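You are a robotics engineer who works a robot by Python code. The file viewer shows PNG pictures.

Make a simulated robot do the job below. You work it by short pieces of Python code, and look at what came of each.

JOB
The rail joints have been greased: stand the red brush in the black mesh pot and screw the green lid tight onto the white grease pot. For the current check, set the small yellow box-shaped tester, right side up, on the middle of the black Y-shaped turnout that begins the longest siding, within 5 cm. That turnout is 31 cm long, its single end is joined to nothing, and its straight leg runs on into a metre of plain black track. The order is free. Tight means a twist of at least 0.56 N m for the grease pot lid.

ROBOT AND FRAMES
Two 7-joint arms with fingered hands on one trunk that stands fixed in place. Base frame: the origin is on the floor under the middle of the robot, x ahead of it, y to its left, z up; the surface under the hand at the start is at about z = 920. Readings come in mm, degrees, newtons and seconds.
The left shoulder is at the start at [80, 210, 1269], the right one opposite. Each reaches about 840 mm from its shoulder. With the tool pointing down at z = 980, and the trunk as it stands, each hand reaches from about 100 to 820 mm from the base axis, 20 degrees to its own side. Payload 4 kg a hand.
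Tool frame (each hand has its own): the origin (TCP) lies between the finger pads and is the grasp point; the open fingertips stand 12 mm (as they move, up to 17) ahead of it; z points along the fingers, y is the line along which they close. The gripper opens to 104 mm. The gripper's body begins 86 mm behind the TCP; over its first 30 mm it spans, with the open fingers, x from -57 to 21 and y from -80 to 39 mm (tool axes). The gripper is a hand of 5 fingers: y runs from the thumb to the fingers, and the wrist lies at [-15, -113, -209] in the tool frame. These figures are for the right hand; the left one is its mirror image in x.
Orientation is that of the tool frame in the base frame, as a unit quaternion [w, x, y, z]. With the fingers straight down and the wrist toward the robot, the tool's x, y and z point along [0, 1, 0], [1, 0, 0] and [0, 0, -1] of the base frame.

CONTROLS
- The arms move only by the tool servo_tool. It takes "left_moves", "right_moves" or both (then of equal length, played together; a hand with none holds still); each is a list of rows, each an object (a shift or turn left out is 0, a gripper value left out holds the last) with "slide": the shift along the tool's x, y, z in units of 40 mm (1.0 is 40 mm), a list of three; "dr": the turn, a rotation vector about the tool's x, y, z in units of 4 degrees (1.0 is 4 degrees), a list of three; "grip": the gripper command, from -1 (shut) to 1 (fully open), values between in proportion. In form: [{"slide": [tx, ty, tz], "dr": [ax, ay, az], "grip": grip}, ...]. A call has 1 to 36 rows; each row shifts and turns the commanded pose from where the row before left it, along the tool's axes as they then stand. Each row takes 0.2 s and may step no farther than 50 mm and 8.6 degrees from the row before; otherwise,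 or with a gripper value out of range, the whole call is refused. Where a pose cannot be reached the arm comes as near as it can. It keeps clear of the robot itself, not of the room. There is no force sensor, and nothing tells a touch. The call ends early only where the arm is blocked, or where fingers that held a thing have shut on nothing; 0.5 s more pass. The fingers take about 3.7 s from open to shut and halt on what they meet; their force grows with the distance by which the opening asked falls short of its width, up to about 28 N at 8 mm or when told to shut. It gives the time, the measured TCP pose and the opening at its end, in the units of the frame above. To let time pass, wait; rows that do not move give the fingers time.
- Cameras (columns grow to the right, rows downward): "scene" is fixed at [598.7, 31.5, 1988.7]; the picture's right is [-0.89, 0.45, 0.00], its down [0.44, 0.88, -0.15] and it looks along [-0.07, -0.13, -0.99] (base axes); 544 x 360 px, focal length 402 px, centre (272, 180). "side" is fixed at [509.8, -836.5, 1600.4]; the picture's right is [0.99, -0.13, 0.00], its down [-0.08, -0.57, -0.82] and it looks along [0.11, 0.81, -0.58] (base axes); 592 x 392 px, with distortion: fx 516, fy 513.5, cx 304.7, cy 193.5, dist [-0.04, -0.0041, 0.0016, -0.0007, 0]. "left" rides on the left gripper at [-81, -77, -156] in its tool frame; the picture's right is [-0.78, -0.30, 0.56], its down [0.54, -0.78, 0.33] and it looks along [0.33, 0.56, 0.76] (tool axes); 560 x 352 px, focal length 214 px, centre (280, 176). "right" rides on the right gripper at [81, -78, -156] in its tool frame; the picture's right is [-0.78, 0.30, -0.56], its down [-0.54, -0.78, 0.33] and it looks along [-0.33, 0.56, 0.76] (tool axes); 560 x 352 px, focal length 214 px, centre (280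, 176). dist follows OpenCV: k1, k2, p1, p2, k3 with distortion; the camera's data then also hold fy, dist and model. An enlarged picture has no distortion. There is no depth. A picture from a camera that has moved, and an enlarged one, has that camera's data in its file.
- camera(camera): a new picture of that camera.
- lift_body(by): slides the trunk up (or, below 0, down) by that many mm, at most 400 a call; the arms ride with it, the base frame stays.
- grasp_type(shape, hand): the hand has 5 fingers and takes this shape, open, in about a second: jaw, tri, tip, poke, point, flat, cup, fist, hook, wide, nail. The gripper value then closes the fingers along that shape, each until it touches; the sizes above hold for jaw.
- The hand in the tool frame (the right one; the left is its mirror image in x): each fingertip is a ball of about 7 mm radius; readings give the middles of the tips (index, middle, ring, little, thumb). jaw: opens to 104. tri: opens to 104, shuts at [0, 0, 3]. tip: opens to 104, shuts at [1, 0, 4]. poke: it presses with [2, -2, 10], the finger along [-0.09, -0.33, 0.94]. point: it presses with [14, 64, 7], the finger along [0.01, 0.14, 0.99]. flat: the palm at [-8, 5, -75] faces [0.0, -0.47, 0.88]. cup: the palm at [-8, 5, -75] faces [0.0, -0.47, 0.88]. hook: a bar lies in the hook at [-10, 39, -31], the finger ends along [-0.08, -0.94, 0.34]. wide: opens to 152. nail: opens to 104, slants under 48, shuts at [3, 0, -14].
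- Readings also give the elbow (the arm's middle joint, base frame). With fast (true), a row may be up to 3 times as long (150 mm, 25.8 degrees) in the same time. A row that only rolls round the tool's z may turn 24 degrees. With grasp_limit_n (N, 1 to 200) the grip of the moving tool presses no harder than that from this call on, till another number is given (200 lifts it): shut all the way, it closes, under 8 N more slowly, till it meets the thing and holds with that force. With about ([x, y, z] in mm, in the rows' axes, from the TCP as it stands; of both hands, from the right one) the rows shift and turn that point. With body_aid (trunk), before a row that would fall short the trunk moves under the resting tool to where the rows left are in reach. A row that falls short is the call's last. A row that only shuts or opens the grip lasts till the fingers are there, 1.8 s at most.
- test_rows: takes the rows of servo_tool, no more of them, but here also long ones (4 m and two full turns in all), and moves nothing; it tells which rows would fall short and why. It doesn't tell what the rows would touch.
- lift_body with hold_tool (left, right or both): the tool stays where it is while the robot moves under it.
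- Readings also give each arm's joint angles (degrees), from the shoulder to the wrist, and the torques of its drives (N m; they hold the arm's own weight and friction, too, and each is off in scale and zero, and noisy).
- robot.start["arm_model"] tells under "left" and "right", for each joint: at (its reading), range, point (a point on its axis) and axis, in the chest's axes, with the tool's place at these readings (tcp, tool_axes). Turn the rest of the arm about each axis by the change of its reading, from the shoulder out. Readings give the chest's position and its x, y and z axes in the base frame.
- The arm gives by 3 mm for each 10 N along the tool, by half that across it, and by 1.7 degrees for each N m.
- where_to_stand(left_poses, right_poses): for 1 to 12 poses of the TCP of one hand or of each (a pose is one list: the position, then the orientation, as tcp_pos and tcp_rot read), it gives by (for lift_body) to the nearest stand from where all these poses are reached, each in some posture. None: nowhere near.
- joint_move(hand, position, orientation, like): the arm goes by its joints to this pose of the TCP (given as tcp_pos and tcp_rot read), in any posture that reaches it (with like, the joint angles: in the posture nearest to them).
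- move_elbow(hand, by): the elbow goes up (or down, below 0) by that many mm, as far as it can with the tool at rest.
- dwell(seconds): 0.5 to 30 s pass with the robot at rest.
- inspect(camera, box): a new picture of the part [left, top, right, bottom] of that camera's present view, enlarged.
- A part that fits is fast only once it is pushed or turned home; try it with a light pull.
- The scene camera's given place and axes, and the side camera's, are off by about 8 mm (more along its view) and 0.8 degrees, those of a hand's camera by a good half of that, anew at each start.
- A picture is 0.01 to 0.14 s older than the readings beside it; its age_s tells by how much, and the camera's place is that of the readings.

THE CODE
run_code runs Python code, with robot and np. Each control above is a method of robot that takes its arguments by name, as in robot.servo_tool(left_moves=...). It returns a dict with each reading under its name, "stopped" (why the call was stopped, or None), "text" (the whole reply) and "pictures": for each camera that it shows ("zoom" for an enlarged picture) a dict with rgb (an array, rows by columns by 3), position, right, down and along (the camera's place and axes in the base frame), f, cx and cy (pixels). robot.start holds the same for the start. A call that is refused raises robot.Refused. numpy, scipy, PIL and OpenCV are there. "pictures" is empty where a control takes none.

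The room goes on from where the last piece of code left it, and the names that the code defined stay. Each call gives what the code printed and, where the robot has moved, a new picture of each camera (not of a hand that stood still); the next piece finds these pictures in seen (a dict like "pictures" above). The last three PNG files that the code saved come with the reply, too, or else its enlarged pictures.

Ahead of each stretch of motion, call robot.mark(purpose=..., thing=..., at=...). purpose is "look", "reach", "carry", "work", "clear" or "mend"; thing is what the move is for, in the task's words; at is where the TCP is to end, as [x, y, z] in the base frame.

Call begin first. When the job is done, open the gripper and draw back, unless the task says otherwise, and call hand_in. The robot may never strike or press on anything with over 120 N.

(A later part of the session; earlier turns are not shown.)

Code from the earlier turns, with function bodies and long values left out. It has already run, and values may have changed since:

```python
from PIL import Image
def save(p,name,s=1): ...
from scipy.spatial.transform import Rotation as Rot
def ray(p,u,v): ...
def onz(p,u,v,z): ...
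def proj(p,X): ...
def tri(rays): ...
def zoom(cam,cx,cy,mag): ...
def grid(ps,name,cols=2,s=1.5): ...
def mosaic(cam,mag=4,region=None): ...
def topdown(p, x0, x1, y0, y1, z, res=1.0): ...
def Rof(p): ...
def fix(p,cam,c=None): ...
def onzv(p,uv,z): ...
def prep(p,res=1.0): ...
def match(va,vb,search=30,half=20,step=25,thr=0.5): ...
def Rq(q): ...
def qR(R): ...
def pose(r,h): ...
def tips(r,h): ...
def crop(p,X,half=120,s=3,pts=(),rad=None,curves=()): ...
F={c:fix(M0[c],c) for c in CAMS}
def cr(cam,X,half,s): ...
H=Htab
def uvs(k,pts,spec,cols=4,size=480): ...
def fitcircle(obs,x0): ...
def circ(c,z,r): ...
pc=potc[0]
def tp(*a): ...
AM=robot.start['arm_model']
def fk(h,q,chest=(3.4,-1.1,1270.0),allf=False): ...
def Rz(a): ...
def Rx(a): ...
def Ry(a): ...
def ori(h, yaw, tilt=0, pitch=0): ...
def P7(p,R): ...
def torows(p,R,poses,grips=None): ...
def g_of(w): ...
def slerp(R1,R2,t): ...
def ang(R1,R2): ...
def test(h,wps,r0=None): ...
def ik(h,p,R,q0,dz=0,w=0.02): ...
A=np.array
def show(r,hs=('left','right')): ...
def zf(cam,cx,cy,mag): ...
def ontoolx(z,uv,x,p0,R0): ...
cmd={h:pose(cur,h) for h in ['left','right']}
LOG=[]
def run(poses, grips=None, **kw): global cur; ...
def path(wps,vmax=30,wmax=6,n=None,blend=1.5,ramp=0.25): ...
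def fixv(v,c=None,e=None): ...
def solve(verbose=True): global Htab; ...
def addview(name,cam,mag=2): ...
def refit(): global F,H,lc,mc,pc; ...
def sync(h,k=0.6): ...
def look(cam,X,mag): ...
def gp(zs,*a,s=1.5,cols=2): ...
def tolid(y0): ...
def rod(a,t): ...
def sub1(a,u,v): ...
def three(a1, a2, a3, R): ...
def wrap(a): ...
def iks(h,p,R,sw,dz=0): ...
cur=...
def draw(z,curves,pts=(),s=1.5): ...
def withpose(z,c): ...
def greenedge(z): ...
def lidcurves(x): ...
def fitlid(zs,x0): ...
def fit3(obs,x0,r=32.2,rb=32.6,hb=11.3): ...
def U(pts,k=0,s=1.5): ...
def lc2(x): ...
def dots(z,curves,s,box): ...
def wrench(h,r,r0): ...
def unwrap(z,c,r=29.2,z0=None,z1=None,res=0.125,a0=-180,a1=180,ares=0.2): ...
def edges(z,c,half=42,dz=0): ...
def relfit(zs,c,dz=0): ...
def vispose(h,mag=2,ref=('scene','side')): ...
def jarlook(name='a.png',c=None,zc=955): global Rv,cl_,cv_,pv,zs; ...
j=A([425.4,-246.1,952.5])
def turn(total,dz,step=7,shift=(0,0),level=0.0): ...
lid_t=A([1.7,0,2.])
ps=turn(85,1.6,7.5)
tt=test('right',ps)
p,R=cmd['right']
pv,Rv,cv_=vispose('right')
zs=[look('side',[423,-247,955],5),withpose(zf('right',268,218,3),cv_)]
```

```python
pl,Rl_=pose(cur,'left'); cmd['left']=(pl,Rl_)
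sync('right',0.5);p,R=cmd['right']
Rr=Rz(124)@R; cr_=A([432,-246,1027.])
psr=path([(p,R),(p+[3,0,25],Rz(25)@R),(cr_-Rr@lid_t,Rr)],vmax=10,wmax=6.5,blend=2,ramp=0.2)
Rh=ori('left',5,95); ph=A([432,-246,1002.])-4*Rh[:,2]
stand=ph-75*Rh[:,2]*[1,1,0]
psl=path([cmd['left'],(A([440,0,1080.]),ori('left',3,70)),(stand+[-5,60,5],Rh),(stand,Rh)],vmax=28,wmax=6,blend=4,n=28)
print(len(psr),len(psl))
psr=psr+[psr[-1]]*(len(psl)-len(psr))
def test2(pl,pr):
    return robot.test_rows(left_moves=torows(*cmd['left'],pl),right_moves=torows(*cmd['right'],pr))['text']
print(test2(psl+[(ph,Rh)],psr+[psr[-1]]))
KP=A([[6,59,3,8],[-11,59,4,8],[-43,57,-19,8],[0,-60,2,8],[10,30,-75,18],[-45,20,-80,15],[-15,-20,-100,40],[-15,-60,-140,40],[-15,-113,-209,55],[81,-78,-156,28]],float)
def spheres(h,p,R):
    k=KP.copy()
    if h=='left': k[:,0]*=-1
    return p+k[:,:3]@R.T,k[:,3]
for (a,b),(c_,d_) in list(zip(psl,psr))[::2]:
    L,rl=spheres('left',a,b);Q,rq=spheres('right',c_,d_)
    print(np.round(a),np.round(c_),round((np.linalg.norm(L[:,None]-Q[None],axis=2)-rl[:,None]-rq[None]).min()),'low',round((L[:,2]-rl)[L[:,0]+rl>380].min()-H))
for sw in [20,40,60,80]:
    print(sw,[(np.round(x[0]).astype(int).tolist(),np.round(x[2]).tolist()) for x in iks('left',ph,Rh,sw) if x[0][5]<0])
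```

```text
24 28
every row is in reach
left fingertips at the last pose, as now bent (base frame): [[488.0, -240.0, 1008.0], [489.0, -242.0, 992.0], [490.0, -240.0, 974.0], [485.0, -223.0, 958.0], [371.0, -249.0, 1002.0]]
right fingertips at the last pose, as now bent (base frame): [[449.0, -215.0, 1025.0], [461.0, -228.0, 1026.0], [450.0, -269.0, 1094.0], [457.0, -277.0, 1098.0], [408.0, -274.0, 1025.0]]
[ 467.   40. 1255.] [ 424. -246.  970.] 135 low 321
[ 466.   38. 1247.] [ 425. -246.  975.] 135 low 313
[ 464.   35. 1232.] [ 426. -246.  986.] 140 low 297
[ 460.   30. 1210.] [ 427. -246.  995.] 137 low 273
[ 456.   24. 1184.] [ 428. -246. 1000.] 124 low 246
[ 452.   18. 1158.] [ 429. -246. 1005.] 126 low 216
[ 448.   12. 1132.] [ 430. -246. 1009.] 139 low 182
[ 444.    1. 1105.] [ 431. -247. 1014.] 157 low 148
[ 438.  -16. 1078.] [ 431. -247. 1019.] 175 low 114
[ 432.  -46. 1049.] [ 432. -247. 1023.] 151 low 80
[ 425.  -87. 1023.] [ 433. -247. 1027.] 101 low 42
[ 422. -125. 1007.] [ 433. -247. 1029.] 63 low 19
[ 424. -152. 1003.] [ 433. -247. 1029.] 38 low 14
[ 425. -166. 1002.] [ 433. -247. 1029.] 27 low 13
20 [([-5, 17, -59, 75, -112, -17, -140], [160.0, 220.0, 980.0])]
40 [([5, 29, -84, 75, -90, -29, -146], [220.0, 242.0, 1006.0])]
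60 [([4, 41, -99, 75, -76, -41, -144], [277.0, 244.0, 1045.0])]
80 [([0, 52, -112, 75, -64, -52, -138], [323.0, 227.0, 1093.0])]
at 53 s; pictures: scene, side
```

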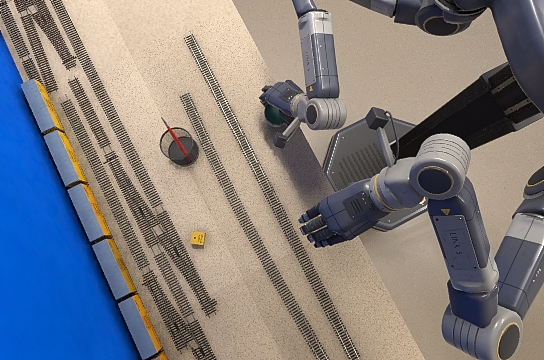

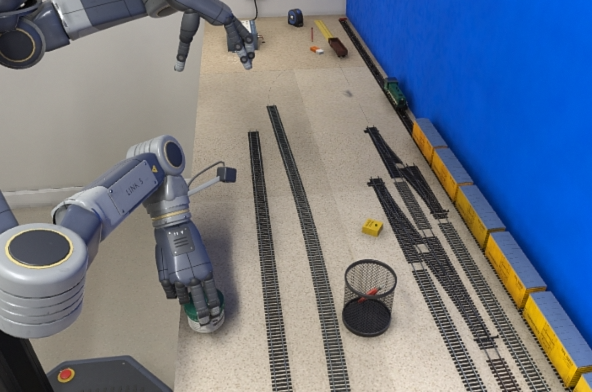

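```python
robot.mark(purpose='reach',thing='white grease pot',at=[float(x) for x in np.round(ph)])
r=run({'left':psl,'right':psr},{'left':g_of(86)})
pv,Rv,cv_=vispose('right'); plv,Rlv,cl_=vispose('left')
zs=[look('side',[432,-235,1010],4),withpose(look('left',[432,-246,1005],3),cl_),look('scene',[432,-220,1010],5),withpose(zf('right',268,218,2),cv_)]
grid(zs,'b.png',2,1.5)
```

```text
left rows 28 t 60.1 stopped None at [ 421.7 -167.8 1002.9] err [-3.4 -0.2  1.2] [-0.1  -0.08 -0.12] w 85.2
   tips [[-5.1, 50.2, 4.1], [10.8, 50.5, 4.2], [27.3, 50.8, 0.1], [42.8, 51.1, -16.0], [0.2, -51.9, 2.7]] 
   q [45.6, 14.0, -101.3, 87.1, 48.8, 11.9, 58.0] tq [1.09, 2.07, 0.97, 6.73, -0.15, 1.21, -0.04] elbow [120.1, 276.0, 977.5] chest [2.0, -1.0, 1269.1]
right rows 28 t 60.1 stopped None at [ 431.6 -247.7 1028.7] err [-1.7 -0.6 -0.3] [ 0.13  0.21 -0.09] w 48.6
   tips [[7.8, 33.9, 4.5], [-8.8, 34.1, 2.4], [-25.2, -3.8, -65.7], [-37.8, -5.7, -70.1], [0.3, -36.3, 2.7]] 
   q [78.6, 93.4, -99.7, 107.7, 109.7, -45.6, -30.4] tq [-0.26, 9.51, 5.62, 0.31, 0.34, 0.79, 0.01] elbow [121.5, -505.7, 1288.4] chest [2.0, -1.0, 1269.1]
vis right 628 [ 432.  -247.2 1028.6] diff [ 0.4  0.5 -0.1] [-0.05  0.07  0.07]
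vis left 293 [ 422.7 -167.7 1002.7] diff [ 1.   0.1 -0.2] [ 0.01 -0.06  0.24]
at 60 s; pictures: scene, right, left, side, b.png
```

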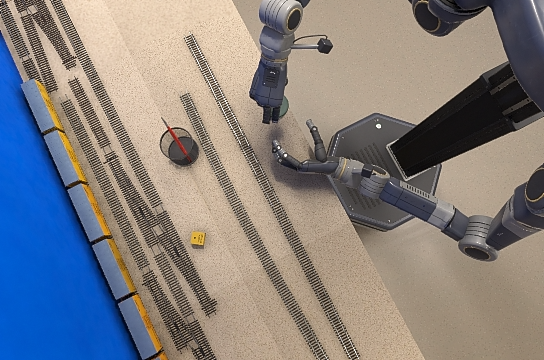

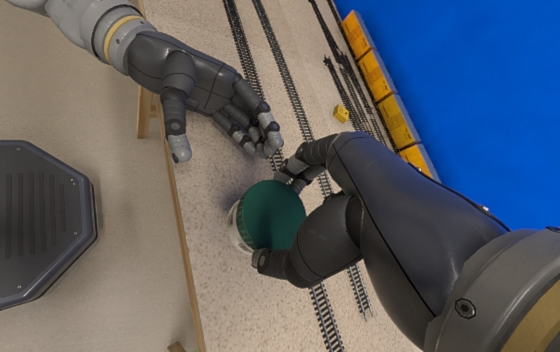

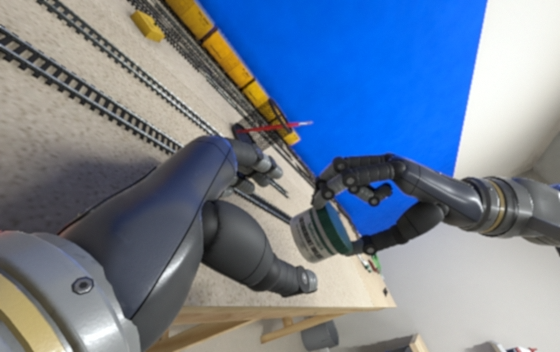

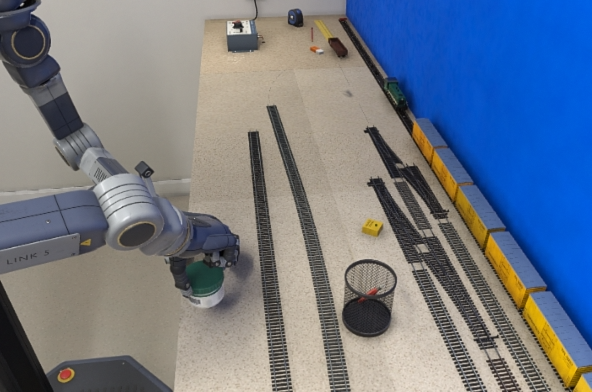

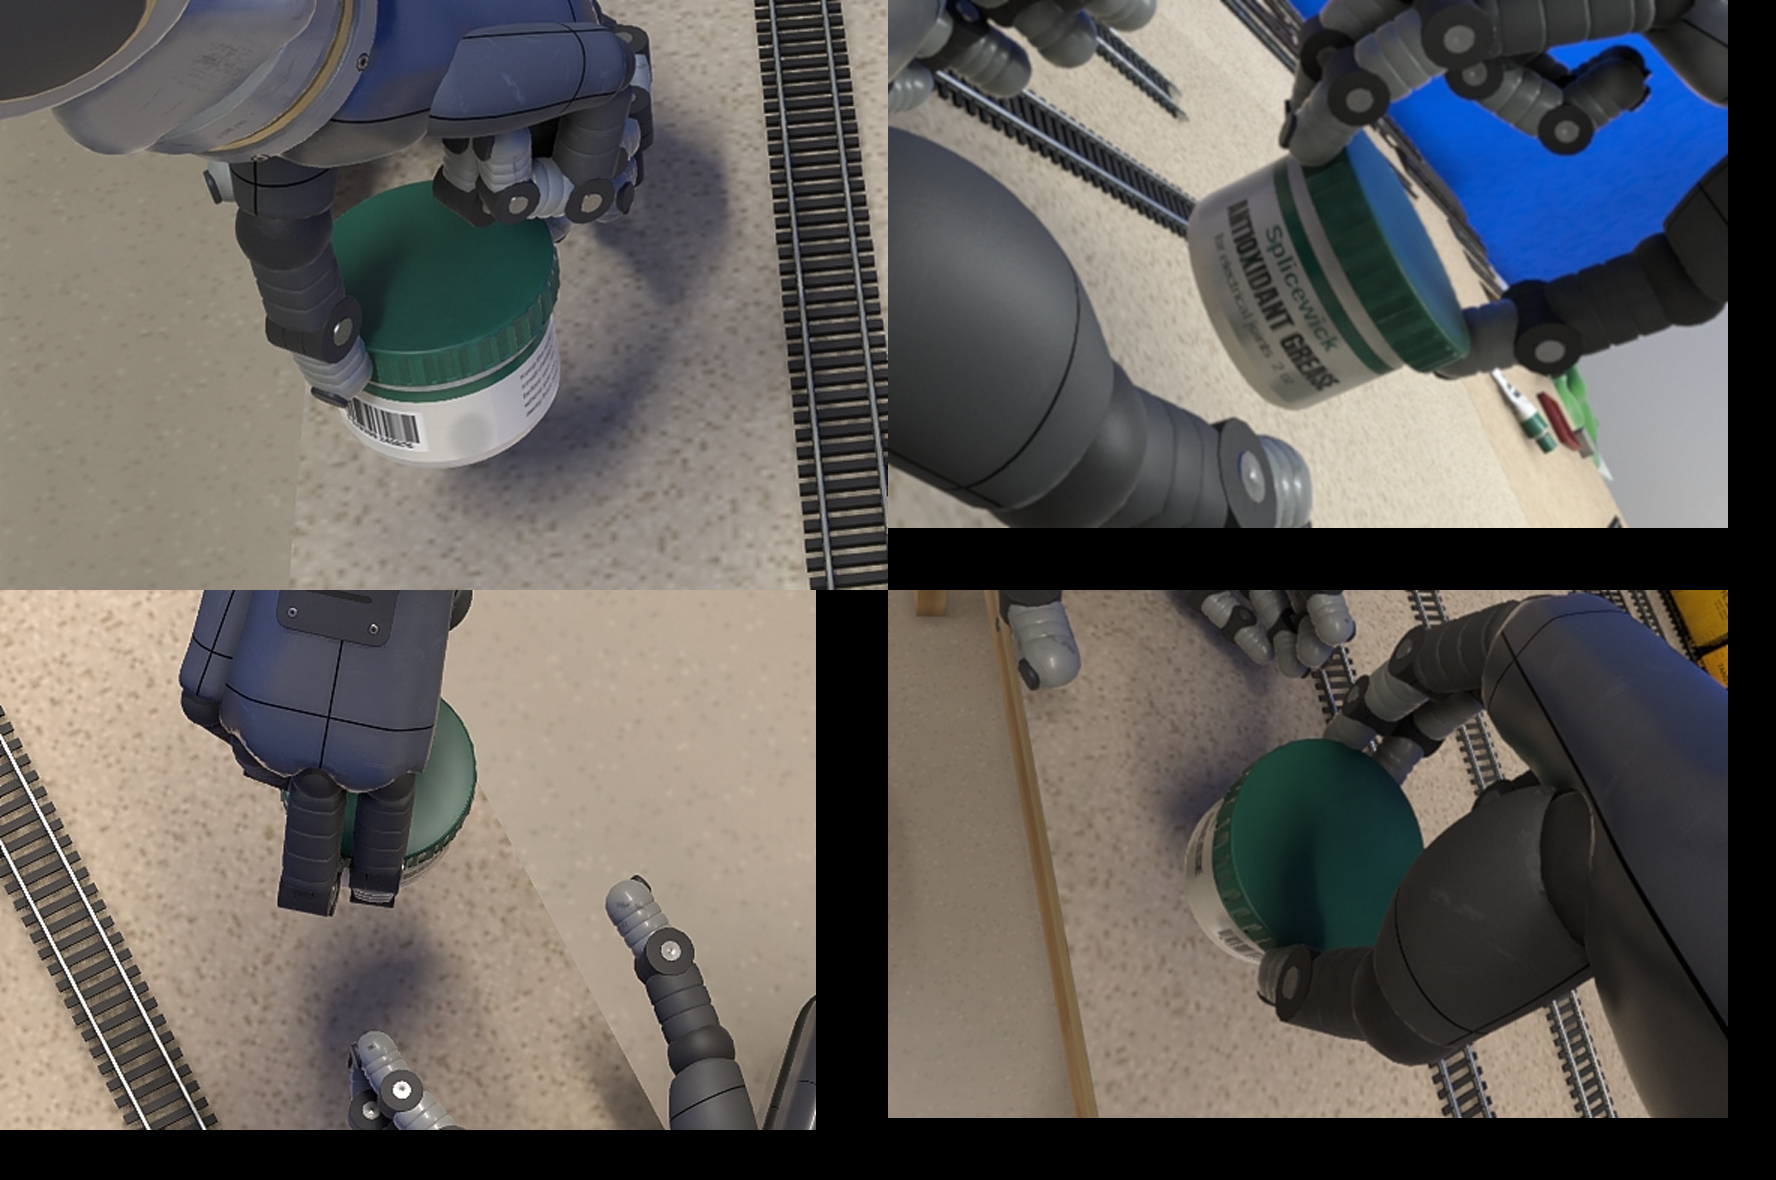

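```python
addview('l1','left'); addview('r3','right'); solve(); refit()
pv,Rv,cv_=vispose('right'); plv,Rlv,cl_=vispose('left')
zs[0]=withpose(zs[0],F['side']);zs[2]=withpose(zs[2],F['scene']);zs[1]=withpose(zs[1],cl_);zs[3]=withpose(zs[3],cv_)
obs=[(zs[0],U([(430,181),(370,195),(410,355),(490,335)]),'t'),(zs[0],U([(415,386)]),'b'),
     (zs[1],U([(1400,187),(1440,255)],1),'t'),(zs[1],U([(1345,278)],1),'b'),
     (zs[2],U([(476,775),(455,715),(455,830)],2),'t'),
     (zs[3],U([(1320,739),(1232,850),(1421,835)],3),'t')]
x=fit3(obs,np.r_[pv,0,0],rb=32.2)
Rj=Rot.from_rotvec(np.radians([x[3],x[4],0])).as_matrix()
jc=[x[:3]+circ([0,0],z,r)@Rj.T for z,r in [(0,32.2),(-11.3,32.2),(-44.5,29.2)]]
grid([draw(z,jc,np.vstack([plv+A(cur['left_fingertips'])@Rlv.T,pv+A(cur['right_fingertips'])[[0,1,4]]@Rv.T])) for z in zs],'b.png',2,1)
print(pv+A(cur['right_fingertips'])[[0,1,4]]@Rv.T, Rv.T@(x[:3]-pv))
```

```text
scene [ 0.29  5.89  7.68 -0.18  0.94  0.29] [0.7  0.53 1.21 0.02 0.03 0.07]
side [-0.21  4.85  7.08 -0.23 -0.09 -0.31] [0.85 0.4  1.14 0.01 0.06 0.04]
left [-0.97 -1.26  2.89  0.08 -0.2  -0.5 ] [0.44 0.43 0.52 0.08 0.08 0.09]
right [ 2.58 -0.61  4.52 -0.17 -0.24 -0.19] [0.34 0.32 0.43 0.07 0.06 0.08]
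H 921.12 0.59
left [-0.55 -0.16  0.1  -0.04 -0.02 -0.07]
right [-0.16  0.2   0.55  0.01 -0.   -0.05]
r1 [-0.73  0.24 -0.27 -0.01 -0.02  0.04]
r2 [-0.23 -0.17 -0.13 -0.07 -0.06  0.03]
l1 [ 0.33 -0.1  -0.2   0.09 -0.05 -0.02]
r3 [ 0.5   0.17 -0.26 -0.02 -0.06 -0.04]
[(('scene', 'side'), 110, 0.04), (('scene', 'left'), 136, 0.03), (('scene', 'right'), 150, 0.03), (('left', 'right'), 72, 0.04), (('side', 'right'), 66, 0.04), (('side', 'left'), 111, 0.05), (('scene', 'r1'), 137, 0.04), (('side', 'r1'), 252, 0.11), (('scene', 'r2'), 48, 0.06), (('side', 'r2'), 53, 0.05), (('scene', 'l1'), 166, 0.15), (('side', 'l1'), 78, 0.13), (('scene', 'r3'), 237, 0.11), (('side', 'r3'), 255, 0.12)]
H 921.1174371721688 pot [ 423.1 -247.5  964.3   29.2] lid [ 439.6 -129.8  932.5   32.2]
bend [352.2 -15.3 924.8]
btip [517.4 -14.7 924.8]
mesh [ 689.6 -271.9 1017.2]
tester [754.2 -47.3 936.9]
target [815.2  -7.9 925.4]
vis right 630 [ 431.8 -247.  1028.4] diff [ 0.2  0.7 -0.3] [-0.04  0.05  0.04]
vis left 293 [ 422.5 -167.5 1002.3] diff [ 0.8  0.3 -0.6] [-0.   -0.02  0.1 ]
[ 430.44 -246.35 1031.5    -1.84    0.96] [ 0.4  0.9  1.1  0.2  0.5 -0.2  0.4  0.3  0.3 -0.8  0.6 -0.1 -0.1  0.4]
[[ 447.53265601 -215.8673661  1024.66003727]
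 [ 460.39497479 -226.42274286 1026.43620645]
 [ 408.21342632 -274.5303164  1025.0918229 ]] [ 1.46967729 -0.32087023 -3.06366251]
at 60 s; pictures: b.png
```

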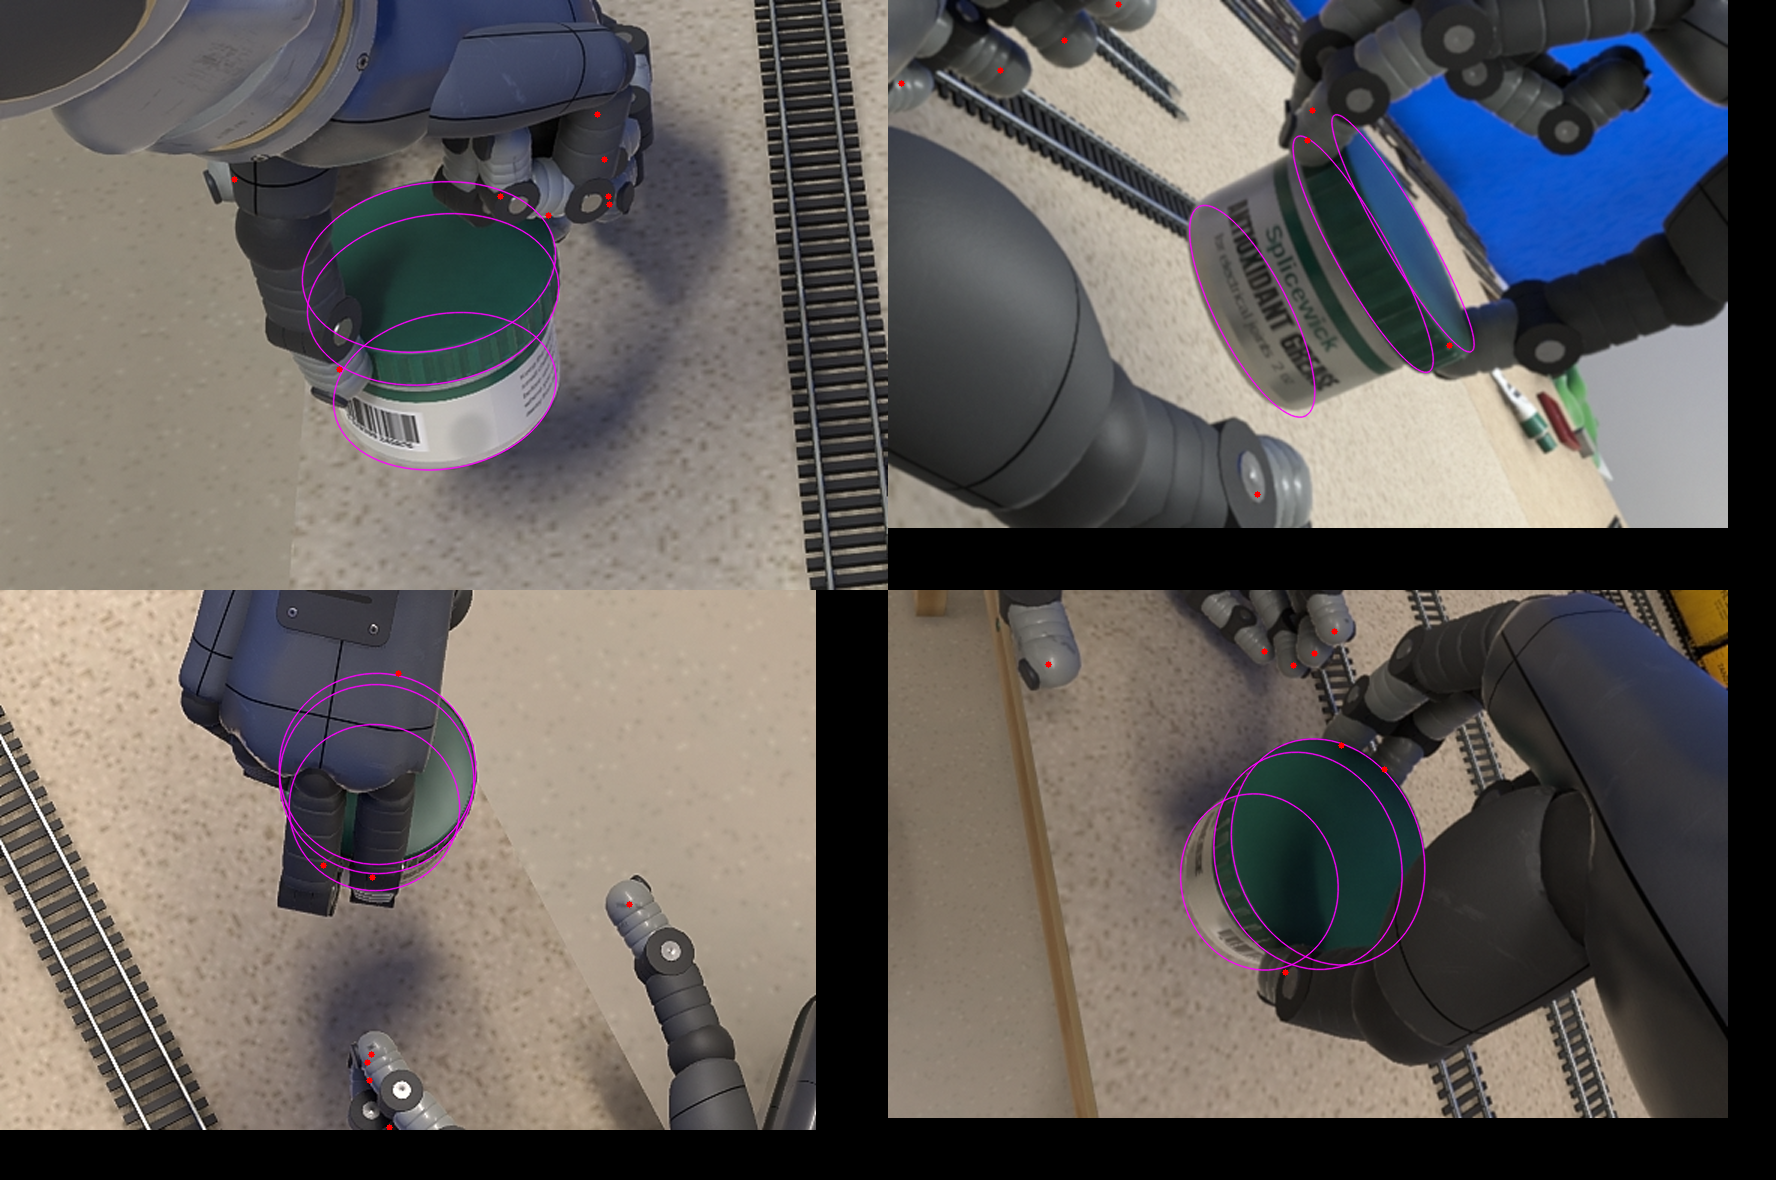

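```python
cmd['left']=(plv,slerp(cmd['left'][1],Rlv,0.5)); cmd['right']=(pv,slerp(cmd['right'][1],Rv,0.5))
ph=A([430.1,-244.6,1002.3])
ps=path([cmd['left'],(ph,Rh)],vmax=14)
tt=test('left',ps);print(tt)
if tt.startswith('every'):
    r=run({'left':ps})
def both(name='b.png'):
    global pv,Rv,cv_,plv,Rlv,cl_,zs
    pv,Rv,cv_=vispose('right'); plv,Rlv,cl_=vispose('left')
    zs=[look('side',[432,-240,1005],5),withpose(zf('left',305,210,2.5),cl_),look('scene',[432,-235,1010],6),withpose(zf('right',268,218,2.5),cv_)]
    grid(zs,name,2,1.5)
both()
```

```text
every row is in reach
left rows 8 t 62.0 stopped None at [ 430.7 -244.6 1003.6] err [0.6 0.  1.3] [-0.1  -0.08 -0.12] w 85.2
   tips [[-5.1, 50.2, 4.1], [10.8, 50.5, 4.2], [27.3, 50.8, 0.1], [42.8, 51.1, -16.0], [0.2, -51.9, 2.7]] 
   q [-6.6, 16.3, -56.6, 75.4, 67.3, 16.0, 39.4] tq [1.36, 9.01, 0.84, 6.73, -0.36, 0.87, -0.03] elbow [155.2, 217.9, 977.3] chest [2.8, -1.3, 1269.3]
vis right 666 [ 432.7 -246.9 1028.4] diff [ 1.1  0.5 -0.6] [-0.03  0.01  0.14]
vis left 161 [ 431.1 -244.6 1003.1] diff [ 0.4 -0.  -0.5] [-0.04 -0.12  0.16]
at 62 s; pictures: scene, left, side, b.png
```

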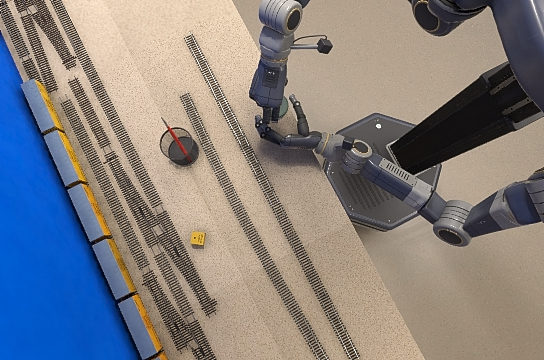

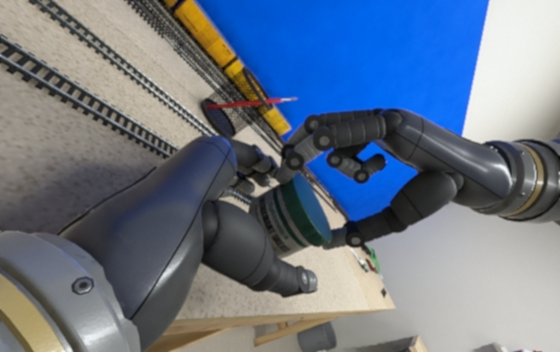

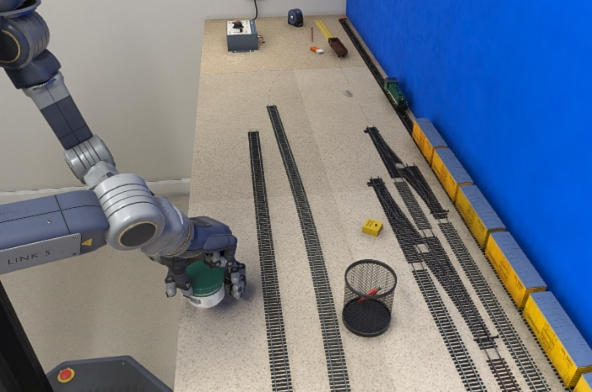

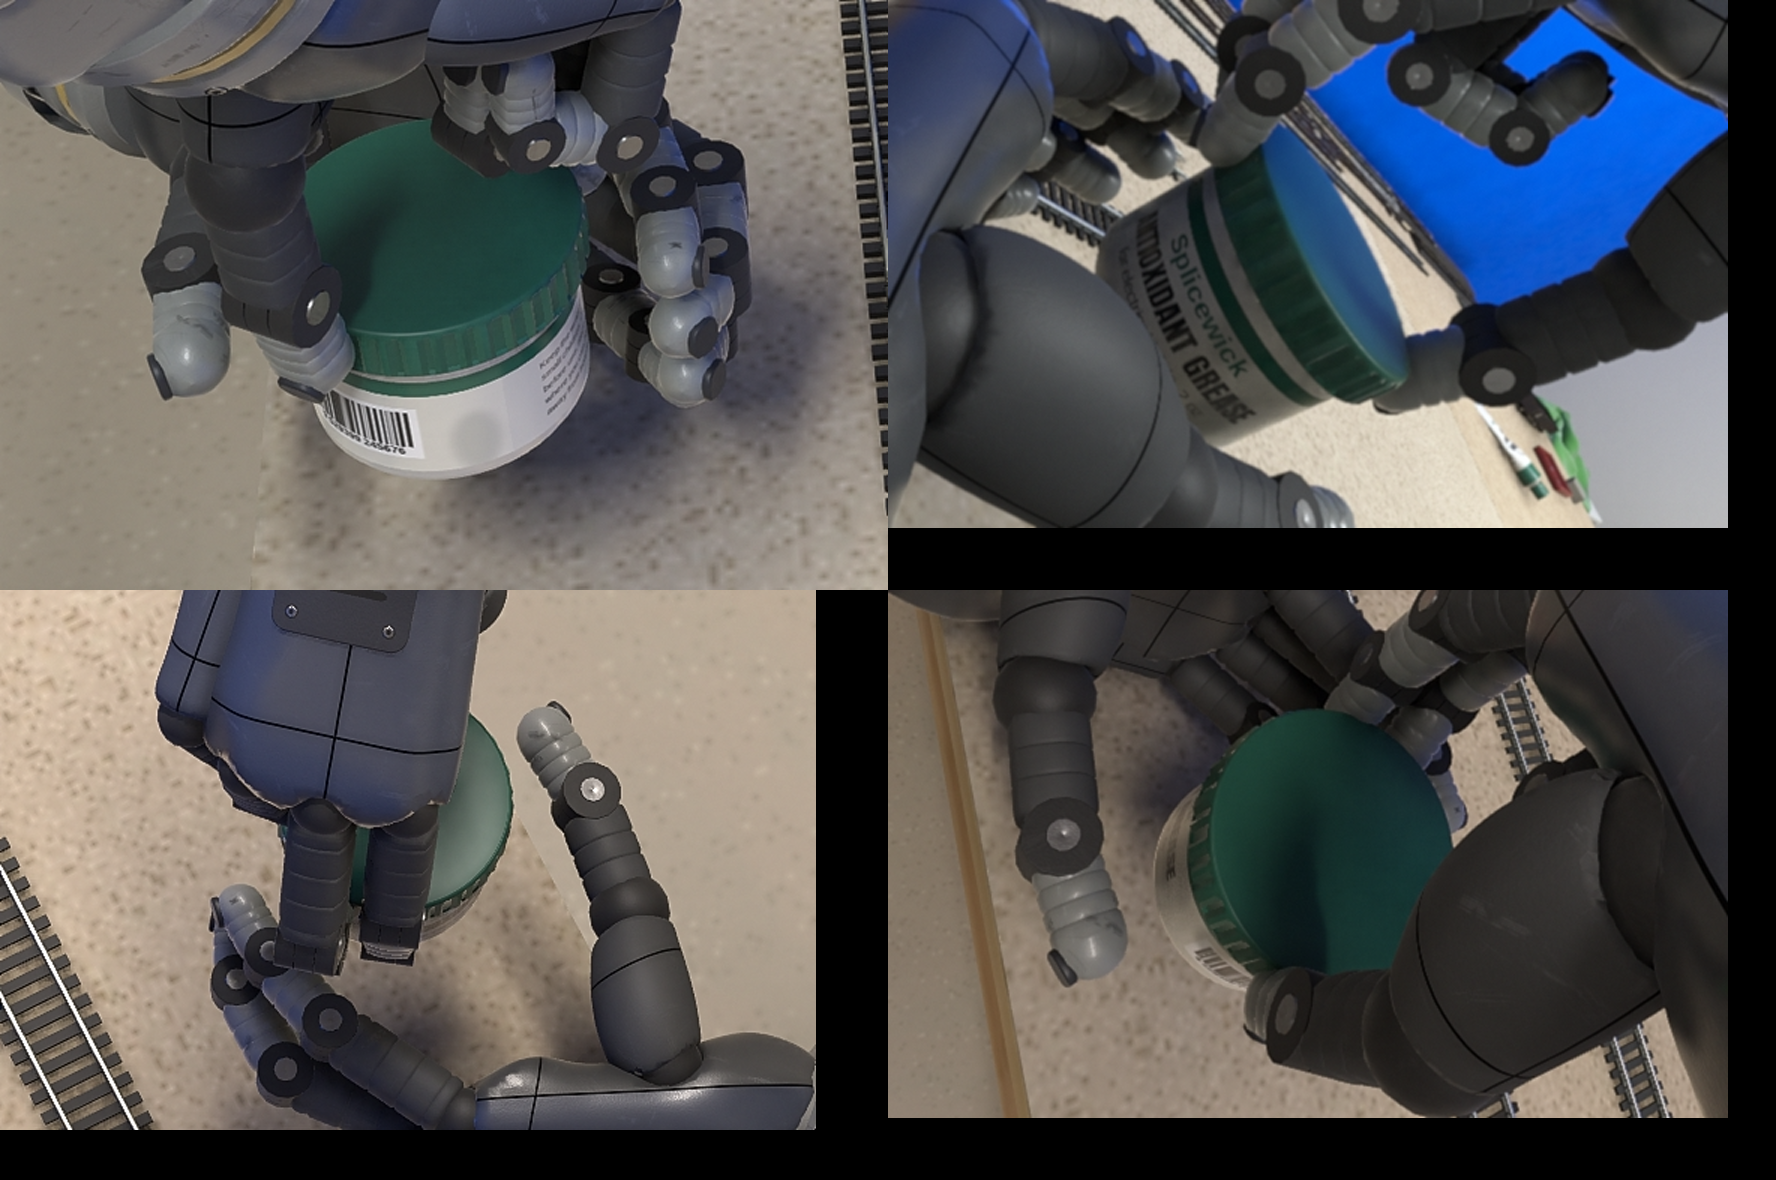

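```python
a=gp(zs,(0,(660,185)),(2,(266,952))); b=gp(zs,(1,(1133,45)),(2,(330,1020))); c_=gp(zs,(0,(180,259)),(2,(592,790)),(3,(1061,834)))
print(a,b,c_)
freeL=cur; show(cur,('right',))
if max(a[0][2],b[0][2])<1017.8:
    p,R=cmd['left']; p2=p+[-0.3,-0.3,-1.2]
    r=run({'left':[(p2,R),(p2,R)]},{'left':[None,-1]})
    show(cur,('right',)); wrench('left',cur,freeL); wrench('right',cur,freeL)
    both()
```

```text
(array([ 479.29238451, -226.82742633, 1017.85576845]), [0.8412963448165465, 0.8412963448165331]) (array([ 473.01044431, -201.97118217, 1016.98832672]), [0.0340110986763252, 0.03401109867645194]) (array([ 376.85418331, -229.34231921, 1011.18772477]), [0.08364314805995994, 0.12389874708216256, 0.16109925989627513])
t 62.0 stopped None chest [2.8, -1.3, 1269.3]
  right tcp_pos [431.6, -247.4, 1029.0]
  right tcp_rot [-0.006, 0.342, 0.94, 0.012]
  right width 48.4
  right fingertips [[7.8, 33.9, 4.5], [-8.8, 34.1, 2.4], [-25.2, -3.8, -65.7], [-37.8, -5.7, -70.1], [0.3, -36.3, 2.7]]
  right joint angles [78.5, 93.4, -99.7, 107.6, 109.7, -45.6, -30.3]
  right joint torques [0.14, 9.59, 5.84, 0.87, 0.38, 0.73, 0.12]
  right elbow [121.5, -505.7, 1288.4]
at 62 s; pictures: none, as the robot has not moved
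```

```python
p,R=cmd['left']; p2=p+[-0.3,-0.3,-2.6]
r=run({'left':[(p2,R),(p2,R)]},{'left':[None,-1]})
show(cur,('right',)); wrench('left',cur,freeL); wrench('right',cur,freeL)
both()
```

```text
left rows 2 t 64.4 stopped None at [ 430.3 -245.3 1001.4] err [ 0.5 -0.4  1.7] [-0.1  -0.08 -0.12] w 44.8
   tips [[-5.7, 32.6, 4.3], [10.5, 31.7, 4.3], [27.0, 24.9, 0.0], [43.3, 26.7, -11.6], [0.1, -30.9, 2.9]] 
   q [-6.6, 16.6, -57.2, 74.8, 66.7, 16.7, 40.3] tq [2.16, 9.76, 1.25, 6.21, -0.26, 1.16, 0.0] elbow [156.9, 216.4, 977.8] chest [2.7, -1.1, 1269.3]
t 64.4 stopped None chest [2.7, -1.1, 1269.3]
  right tcp_pos [431.8, -247.0, 1029.0]
  right tcp_rot [-0.007, 0.342, 0.94, 0.012]
  right width 48.4
  right fingertips [[8.1, 34.9, 5.0], [-8.8, 34.1, 2.4], [-25.2, -3.8, -65.7], [-37.8, -5.7, -70.1], [0.3, -36.3, 2.7]]
  right joint angles [78.5, 93.4, -99.7, 107.6, 109.7, -45.5, -30.3]
  right joint torques [0.45, 9.59, 5.56, 0.54, 0.25, 0.49, -0.01]
  right elbow [119.2, -509.4, 1290.6]
  wrench on left F [-2.6  1.9  0.5] M [ 0.12  0.04 -0.15]
  wrench on right F [0.1 1.4 0.5] M [-0.13 -0.07 -0.21]
vis right 670 [ 432.6 -246.5 1028.1] diff [ 0.8  0.5 -0.9] [-0.03  0.01  0.14]
vis left 185 [ 430.9 -245.3 1000. ] diff [ 0.6  0.  -1.4] [ 0.02 -0.12  0.11]
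at 64 s; pictures: scene, left, side, b.png
```

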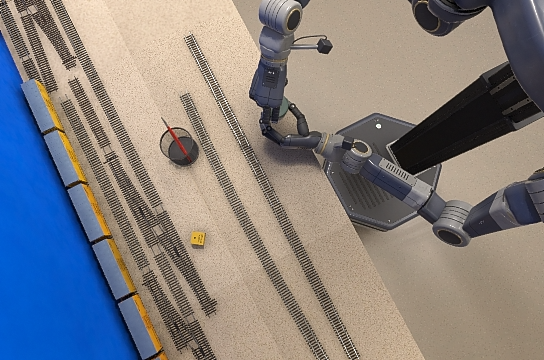

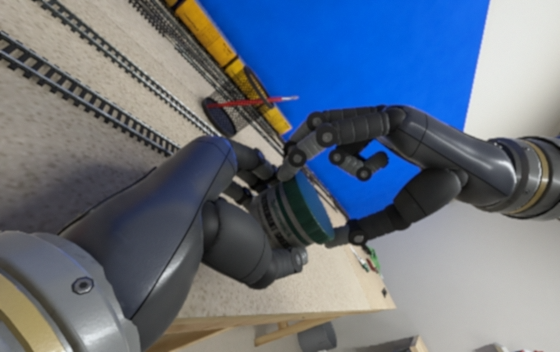

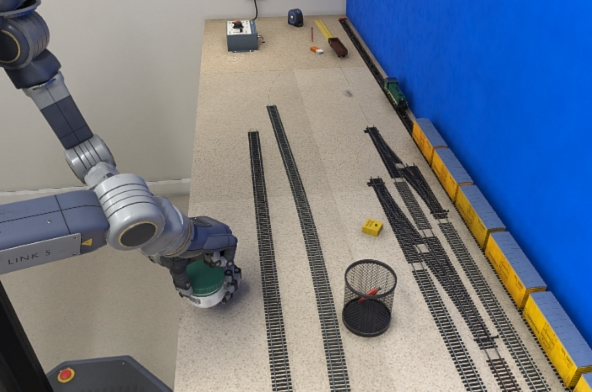

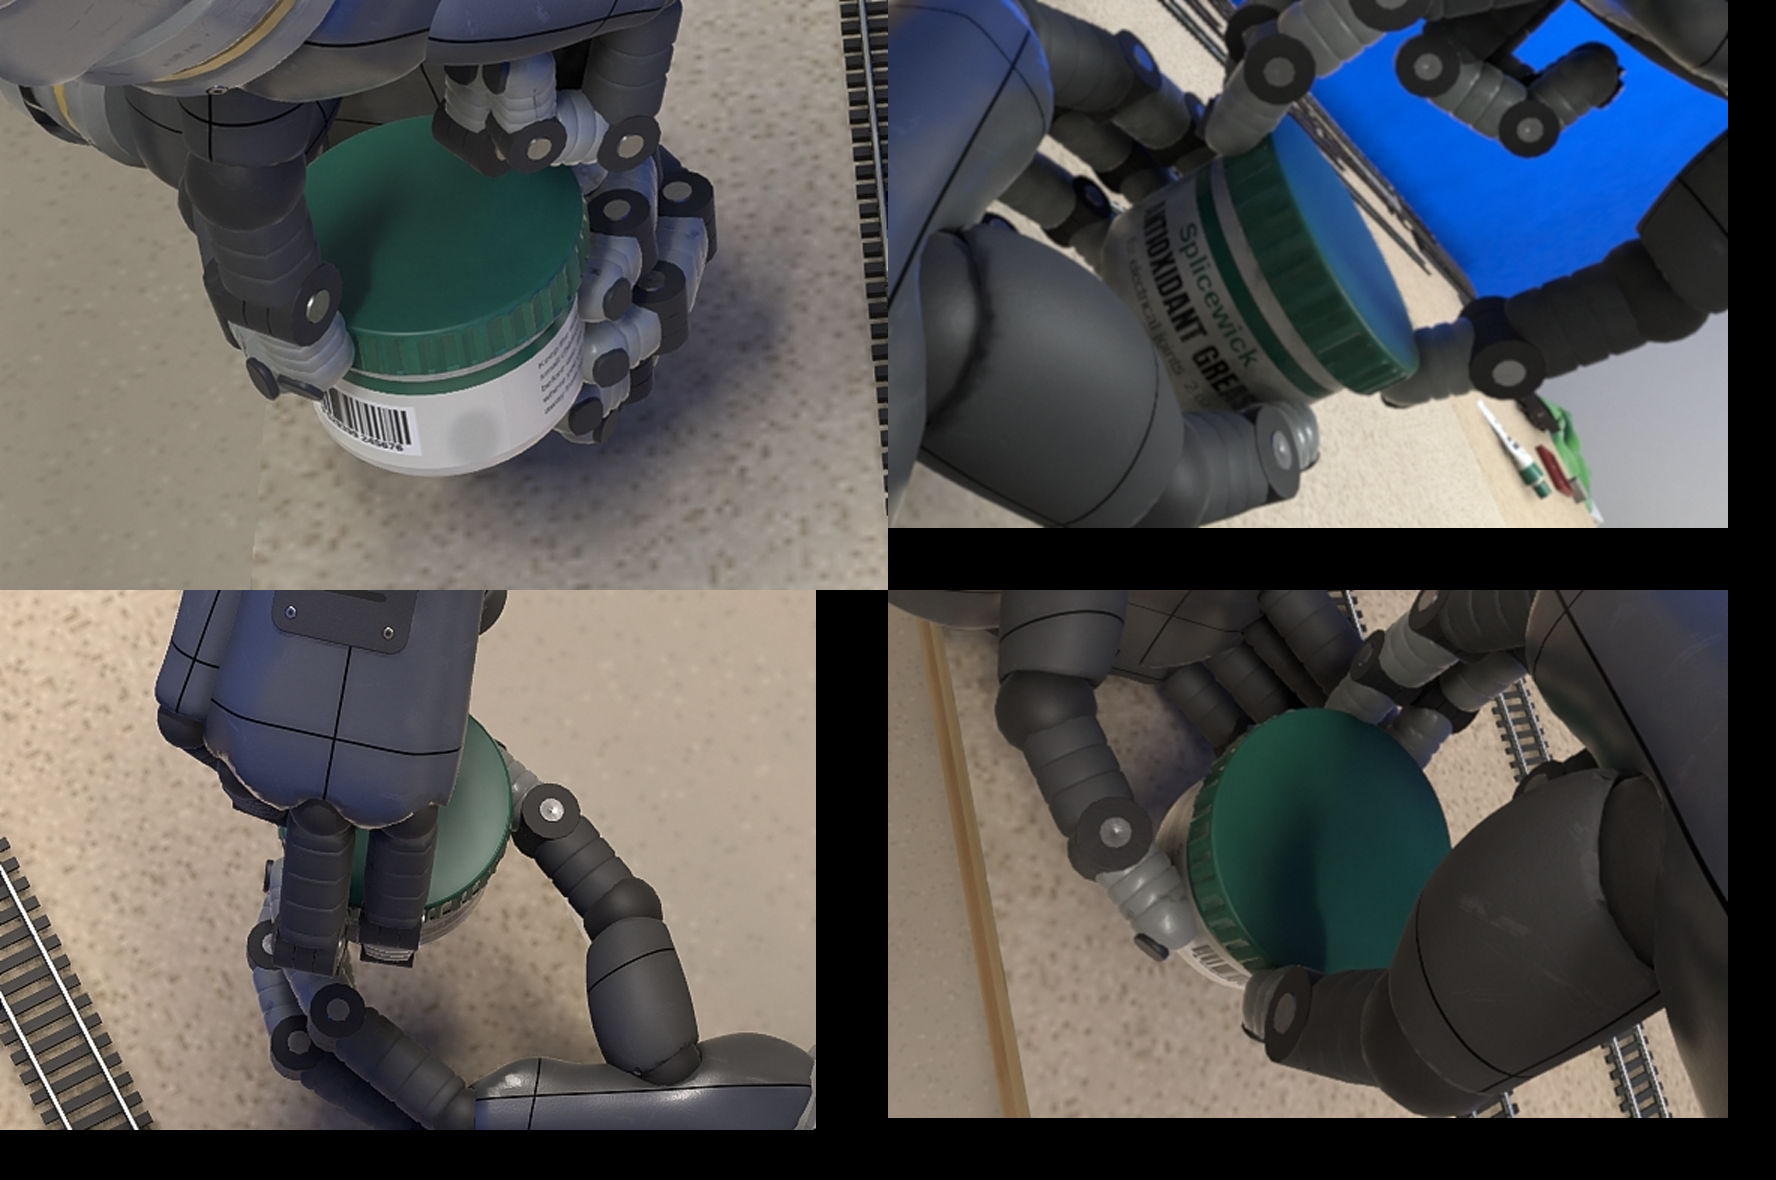

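```python
rr=robot.camera(camera='side'); print(rr.keys(), rr['text'][:200])
def linkframes(h,q):
    m=AM[h];R=np.eye(3);t=np.zeros(3);out=[]
    for i in range(7):
        a=A(m['axis'][i]);a=a/np.linalg.norm(a);p=A(m['point'][i])/1000
        P=R@p+t;ax=R@a;Ri=rod(a,np.radians(q[i]-m['at'][i]));t=R@(p-Ri@p)+t;R=R@Ri;out.append((P,ax,R.copy()))
    return out
def greg(h,q):
    fr=linkframes(h,q);Y=np.zeros((7,35));g=A([0,0,9.81])
    for i in range(7):
        for k in range(i,7):
            Y[i,4*k]=fr[i][1]@np.cross(fr[k][0]-fr[i][0],g)
            Y[i,4*k+1:4*k+4]=[fr[i][1]@np.cross(fr[k][2][:,c],g)*0.1 for c in range(3)]
        Y[i,28+i]=[.3,.3,.3,.3,.08,.08,.05][i]
    return Y
for i,r_ in enumerate(LOG): print(i,r_['clock'],r_['right_joint torques'],r_['left_joint torques'])
freeT=[5.6,7.1,11.4,16.3,18.4,19.9,21.6,28.0,29.5,34.7,38.9,39.9,40.8]
FR=[robot.start]+[r_ for r_ in LOG if r_['clock'] in freeT]
SG=A([.3,.3,.3,.3,.1,.1,.05])
Y=np.vstack([greg('right',r_['right_joint angles'])/SG[:,None] for r_ in FR]);T=np.concatenate([A(r_['right_joint torques'])/SG for r_ in FR])
th=np.linalg.solve(Y.T@Y+np.eye(35)*0.5,Y.T@T)
print(np.round((Y@th-T).reshape(-1,7).std(0)*SG,2))
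for r_ in LOG[-4:]: print(r_['clock'],np.round(A(r_['right_joint torques'])-greg('right',r_['right_joint angles'])@th,2))
print('left noise',np.round(np.std([r_['left_joint torques'] for r_ in LOG[:-3]],0),2))
for r_ in LOG:
    if r_['clock']>36: print(r_['clock'],end=''); wrench('right',r_,greg('right',r_['right_joint angles'])@th)
```

```text
dict_keys(['stopped', 'text', 'taken', 'pictures']) taken
0 5.6 [0.17, 9.93, 4.54, 4.52, 0.48, 0.53, 0.02] [1.05, 15.26, 2.96, -1.63, -0.91, 0.41, 0.05]
1 7.1 [-0.22, 9.66, 4.65, 4.22, 0.68, 0.58, 0.03] [1.03, 14.77, 3.13, -1.44, -0.85, 0.37, 0.08]
2 8.0 [-0.1, 9.87, 4.42, 4.26, 0.57, 0.44, 0.01] [0.98, 15.03, 3.03, -1.33, -0.87, 0.46, 0.1]
3 8.6 [0.21, 8.39, 2.94, 3.7, 0.34, -0.15, 0.03] [0.89, 14.79, 3.33, -1.52, -0.87, 0.41, 0.06]
4 10.1 [0.27, 9.13, 3.92, 3.46, 0.17, 0.04, -0.03] [0.82, 15.84, 2.93, -1.47, -0.86, 0.34, 0.07]
5 11.4 [-0.48, 10.27, 4.97, 3.58, 0.63, 0.47, -0.01] [1.19, 15.06, 2.84, -1.65, -0.85, 0.39, 0.06]
6 16.3 [0.39, 11.32, 5.29, 4.75, -0.28, 1.25, 0.04] [1.06, 15.06, 3.15, -1.59, -0.87, 0.38, 0.03]
7 18.4 [0.63, 10.92, 4.69, 5.75, -0.13, 1.19, 0.04] [1.03, 15.34, 2.96, -1.61, -0.85, 0.39, 0.04]
8 19.9 [0.05, 10.99, 4.43, 5.3, -0.06, 1.22, 0.09] [0.91, 15.06, 2.88, -1.78, -0.9, 0.35, 0.09]
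9 21.6 [-0.53, 10.09, 5.26, 4.62, 0.03, 1.17, 0.11] [1.06, 15.17, 2.89, -1.55, -0.9, 0.34, 0.07]
10 28.0 [-0.1, 12.97, 4.41, 0.77, 0.33, -0.84, 0.08] [1.05, 14.98, 2.83, -1.48, -0.91, 0.4, 0.03]
11 29.5 [0.22, 13.05, 4.39, 0.73, 0.3, -0.79, 0.03] [0.74, 15.21, 3.0, -1.37, -0.91, 0.38, 0.07]
12 31.6 [0.38, 12.75, 4.04, 0.53, 0.11, -0.45, 0.06] [0.96, 15.49, 3.1, -1.65, -0.91, 0.41, 0.03]
13 34.7 [0.13, 12.6, 4.34, 0.15, 0.25, -0.77, 0.05] [0.71, 15.35, 2.82, -1.64, -0.87, 0.4, 0.04]
14 36.3 [-0.14, 10.11, 2.97, 0.01, -0.03, 0.08, -0.05] [0.84, 14.75, 2.69, -1.65, -0.9, 0.48, 0.01]
15 38.1 [1.34, 10.09, 2.4, 0.11, -0.26, -0.28, 0.18] [0.79, 15.1, 3.08, -1.76, -0.85, 0.35, 0.08]
16 38.9 [0.4, 12.15, 3.84, -0.07, 0.26, -0.76, 0.12] [0.87, 16.08, 3.24, -1.1, -0.85, 0.33, 0.03]
17 39.9 [0.72, 12.83, 4.53, 0.42, 0.37, -0.85, 0.09] [1.05, 15.28, 3.03, -1.27, -0.88, 0.41, 0.07]
18 40.8 [0.08, 12.73, 4.57, -0.11, 0.47, -0.6, -0.05] [0.85, 14.77, 3.03, -1.39, -0.88, 0.37, 0.07]
19 41.7 [0.03, 11.02, 4.06, 0.64, 0.48, -0.46, 0.0] [0.66, 14.77, 3.03, -1.4, -0.89, 0.45, 0.09]
20 42.7 [0.08, 11.33, 4.49, 1.03, 0.39, -0.11, 0.07] [0.93, 15.31, 3.24, -2.27, -0.92, 0.39, 0.04]
21 44.4 [0.29, 9.73, 2.16, 0.55, -0.26, 0.43, 0.04] [0.75, 15.77, 3.32, -1.26, -0.82, 0.33, 0.07]
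22 49.2 [-0.3, 6.83, 1.31, 1.11, -0.13, -0.56, 0.06] [1.38, 15.01, 3.03, -1.38, -0.94, 0.43, 0.03]
23 52.3 [0.62, 6.83, 1.95, 1.13, 0.1, 0.18, 0.14] [1.15, 15.43, 2.94, -1.51, -0.88, 0.38, 0.06]
24 53.4 [-0.13, 10.77, 4.46, 1.56, -0.5, -0.63, 0.08] [0.74, 15.87, 3.01, -1.91, -0.86, 0.31, 0.03]
25 60.1 [-0.26, 9.51, 5.62, 0.31, 0.34, 0.79, 0.01] [1.09, 2.07, 0.97, 6.73, -0.15, 1.21, -0.04]
26 62.0 [0.14, 9.59, 5.84, 0.87, 0.38, 0.73, 0.12] [1.36, 9.01, 0.84, 6.73, -0.36, 0.87, -0.03]
27 64.4 [0.45, 9.59, 5.56, 0.54, 0.25, 0.49, -0.01] [2.16, 9.76, 1.25, 6.21, -0.26, 1.16, 0.0]
[0.36 0.32 0.2  0.3  0.07 0.06 0.04]
53.4 [-0.23  0.83 -0.01 -0.15  0.1   0.    0.05]
60.1 [-0.34  0.28 -0.05 -0.26 -0.02  0.11 -0.02]
62.0 [0.06 0.35 0.16 0.3  0.02 0.05 0.09]
64.4 [ 0.37  0.35 -0.12 -0.03 -0.11 -0.2  -0.04]
left noise [0.17 0.36 0.15 0.23 0.03 0.04 0.02]
36.3  wrench on right F [-0.6 -0.2  7.9] M [ 0.06 -0.08 -0.02]
38.1  wrench on right F [1.7 2.4 8.5] M [-0.06  0.07  0.21]
38.9  wrench on right F [0.  0.8 1.7] M [-0.02 -0.12  0.11]
39.9  wrench on right F [ 1.   0.7 -0.6] M [-0.09  0.2   0.09]
40.8  wrench on right F [-1.  -0.  -0.1] M [-0.15 -0.1   0.03]
41.7  wrench on right F [ 1.2 -0.7  3.5] M [-0.02  0.04  0.03]
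42.7  wrench on right F [ 1.2 -1.3  3.4] M [0.12 0.35 0.08]
44.4  wrench on right F [ 0.7 -0.2 10.8] M [0.06 0.19 0.15]
49.2  wrench on right F [-0.7 -0.9 11.5] M [ 0.29 -0.01  0.34]
52.3  wrench on right F [-0.3  1.  12. ] M [-0.02  0.23  0.09]
53.4  wrench on right F [-0.4 -0.5 -1.2] M [-0.04 -0.18  0.15]
60.1  wrench on right F [-1.1 -0.2  0.1] M [ 0.02 -0.12 -0.07]
62.0  wrench on right F [ 0.8 -0.4 -1.1] M [0.17 0.1  0.2 ]
64.4  wrench on right F [ 0.9  1.  -0.5] M [ 0.04  0.03 -0.01]
at 64 s; pictures: none, as the robot has not moved
```

```python
robot.mark(purpose='work',thing='green lid',at=[432,-247,1028])
tL0=A(freeL['left_joint torques'])
def twist(r_,tL0_=None):
    c=A([431,-246.5,1015.]); rows=[];rhs=[]
    for h,s,sg,t0 in [('right',1,A([.36,.35,.25,.3,.08,.08,.05]),greg('right',r_['right_joint angles'])@th+A([0,.3,.05,0,0,.05,0])),('left',-1,A([.35,.45,.3,.35,.09,.1,.05]),tL0)]:
        P,Rt,pts,axs=fk(h,r_[h+'_joint angles'],r_['chest position'],True)
        J=np.hstack([np.cross(axs,(c-pts)/1000),axs]); rows.append(s*J/sg[:,None]); rhs.append(-(A(r_[h+'_joint torques'])-t0)/sg)
    Aa=np.vstack(rows+[np.diag(1/A([20,20,20,.5,.5,5.]))]); w=np.linalg.lstsq(Aa,np.concatenate(rhs+[np.zeros(6)]),rcond=None)[0]
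    print('TWIST',round(w[5],2),'+-',round(np.sqrt(np.linalg.inv(Aa.T@Aa)[5,5]),2),'F',np.round(w[:3],1),'M',np.round(w[3:5],2)); return w
twist(cur)
jc0=A([430.8,-246.5,0])
def uw(): return np.hstack([unwrap(zs[0],jc0,z0=990,z1=1034,a0=-160,a1=0),unwrap(zs[1],jc0,z0=990,z1=1034,a0=40,a1=200)])
UW=[uw()]
lid_t=A([1.5,-0.3,3.])
ps=turn(25,0.2,5)
tt=test('right',turn(90,0.5,5));print(tt)
if tt.startswith('every'):
    r=run({'right':ps}); show(cur,('left',)); twist(cur); both(); UW.append(uw()); Image.fromarray(np.vstack(UW[-3:])).save('a.png')
```

```text
TWIST 0.01 +- 0.11 F [ 1.   0.8 -0. ] M [0.04 0.03]
every row is in reach
right rows 6 t 66.2 stopped None at [ 432.7 -246.7 1029.6] err [1.4 0.8 1.4] [ 0.18 -0.07  1.42] w 48.3
   tips [[8.6, 33.9, 5.0], [-6.9, 35.5, 4.6], [-25.2, -3.8, -65.7], [-37.8, -5.7, -70.1], [-3.9, -36.5, 3.4]] 
   q [78.4, 102.9, -106.1, 117.9, 83.6, -32.4, 17.9] tq [1.41, 8.98, 5.22, -1.07, 0.0, 0.54, 0.45] elbow [119.6, -497.6, 1341.9] chest [2.6, -1.1, 1269.3]
t 66.2 stopped None chest [2.6, -1.1, 1269.3]
  left tcp_pos [429.8, -246.0, 1000.9]
  left tcp_rot [0.539, 0.46, 0.494, -0.504]
  left width 44.7
  left fingertips [[-6.1, 35.0, 3.6], [10.8, 32.5, 4.3], [27.0, 24.9, 0.0], [43.3, 26.7, -11.6], [-1.7, -29.4, 2.4]]
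  left joint angles [-5.4, 17.2, -58.4, 74.8, 65.5, 15.8, 42.3]
  left joint torques [3.07, 9.99, 1.11, 6.58, -0.35, 1.52, -0.01]
  left elbow [160.5, 222.5, 978.9]
TWIST 0.39 +- 0.16 F [-0.2  2.1 -0.5] M [-0.26 -0.21]
vis right 473 [ 431.9 -246.4 1028.7] diff [-0.8  0.3 -0.9] [-0.04  0.13  0.06]
vis left 176 [ 430.6 -246.  1000.6] diff [ 0.8 -0.  -0.3] [ 0.01 -0.12  0.13]
at 66 s; pictures: scene, right, side, b.png, a.png
```

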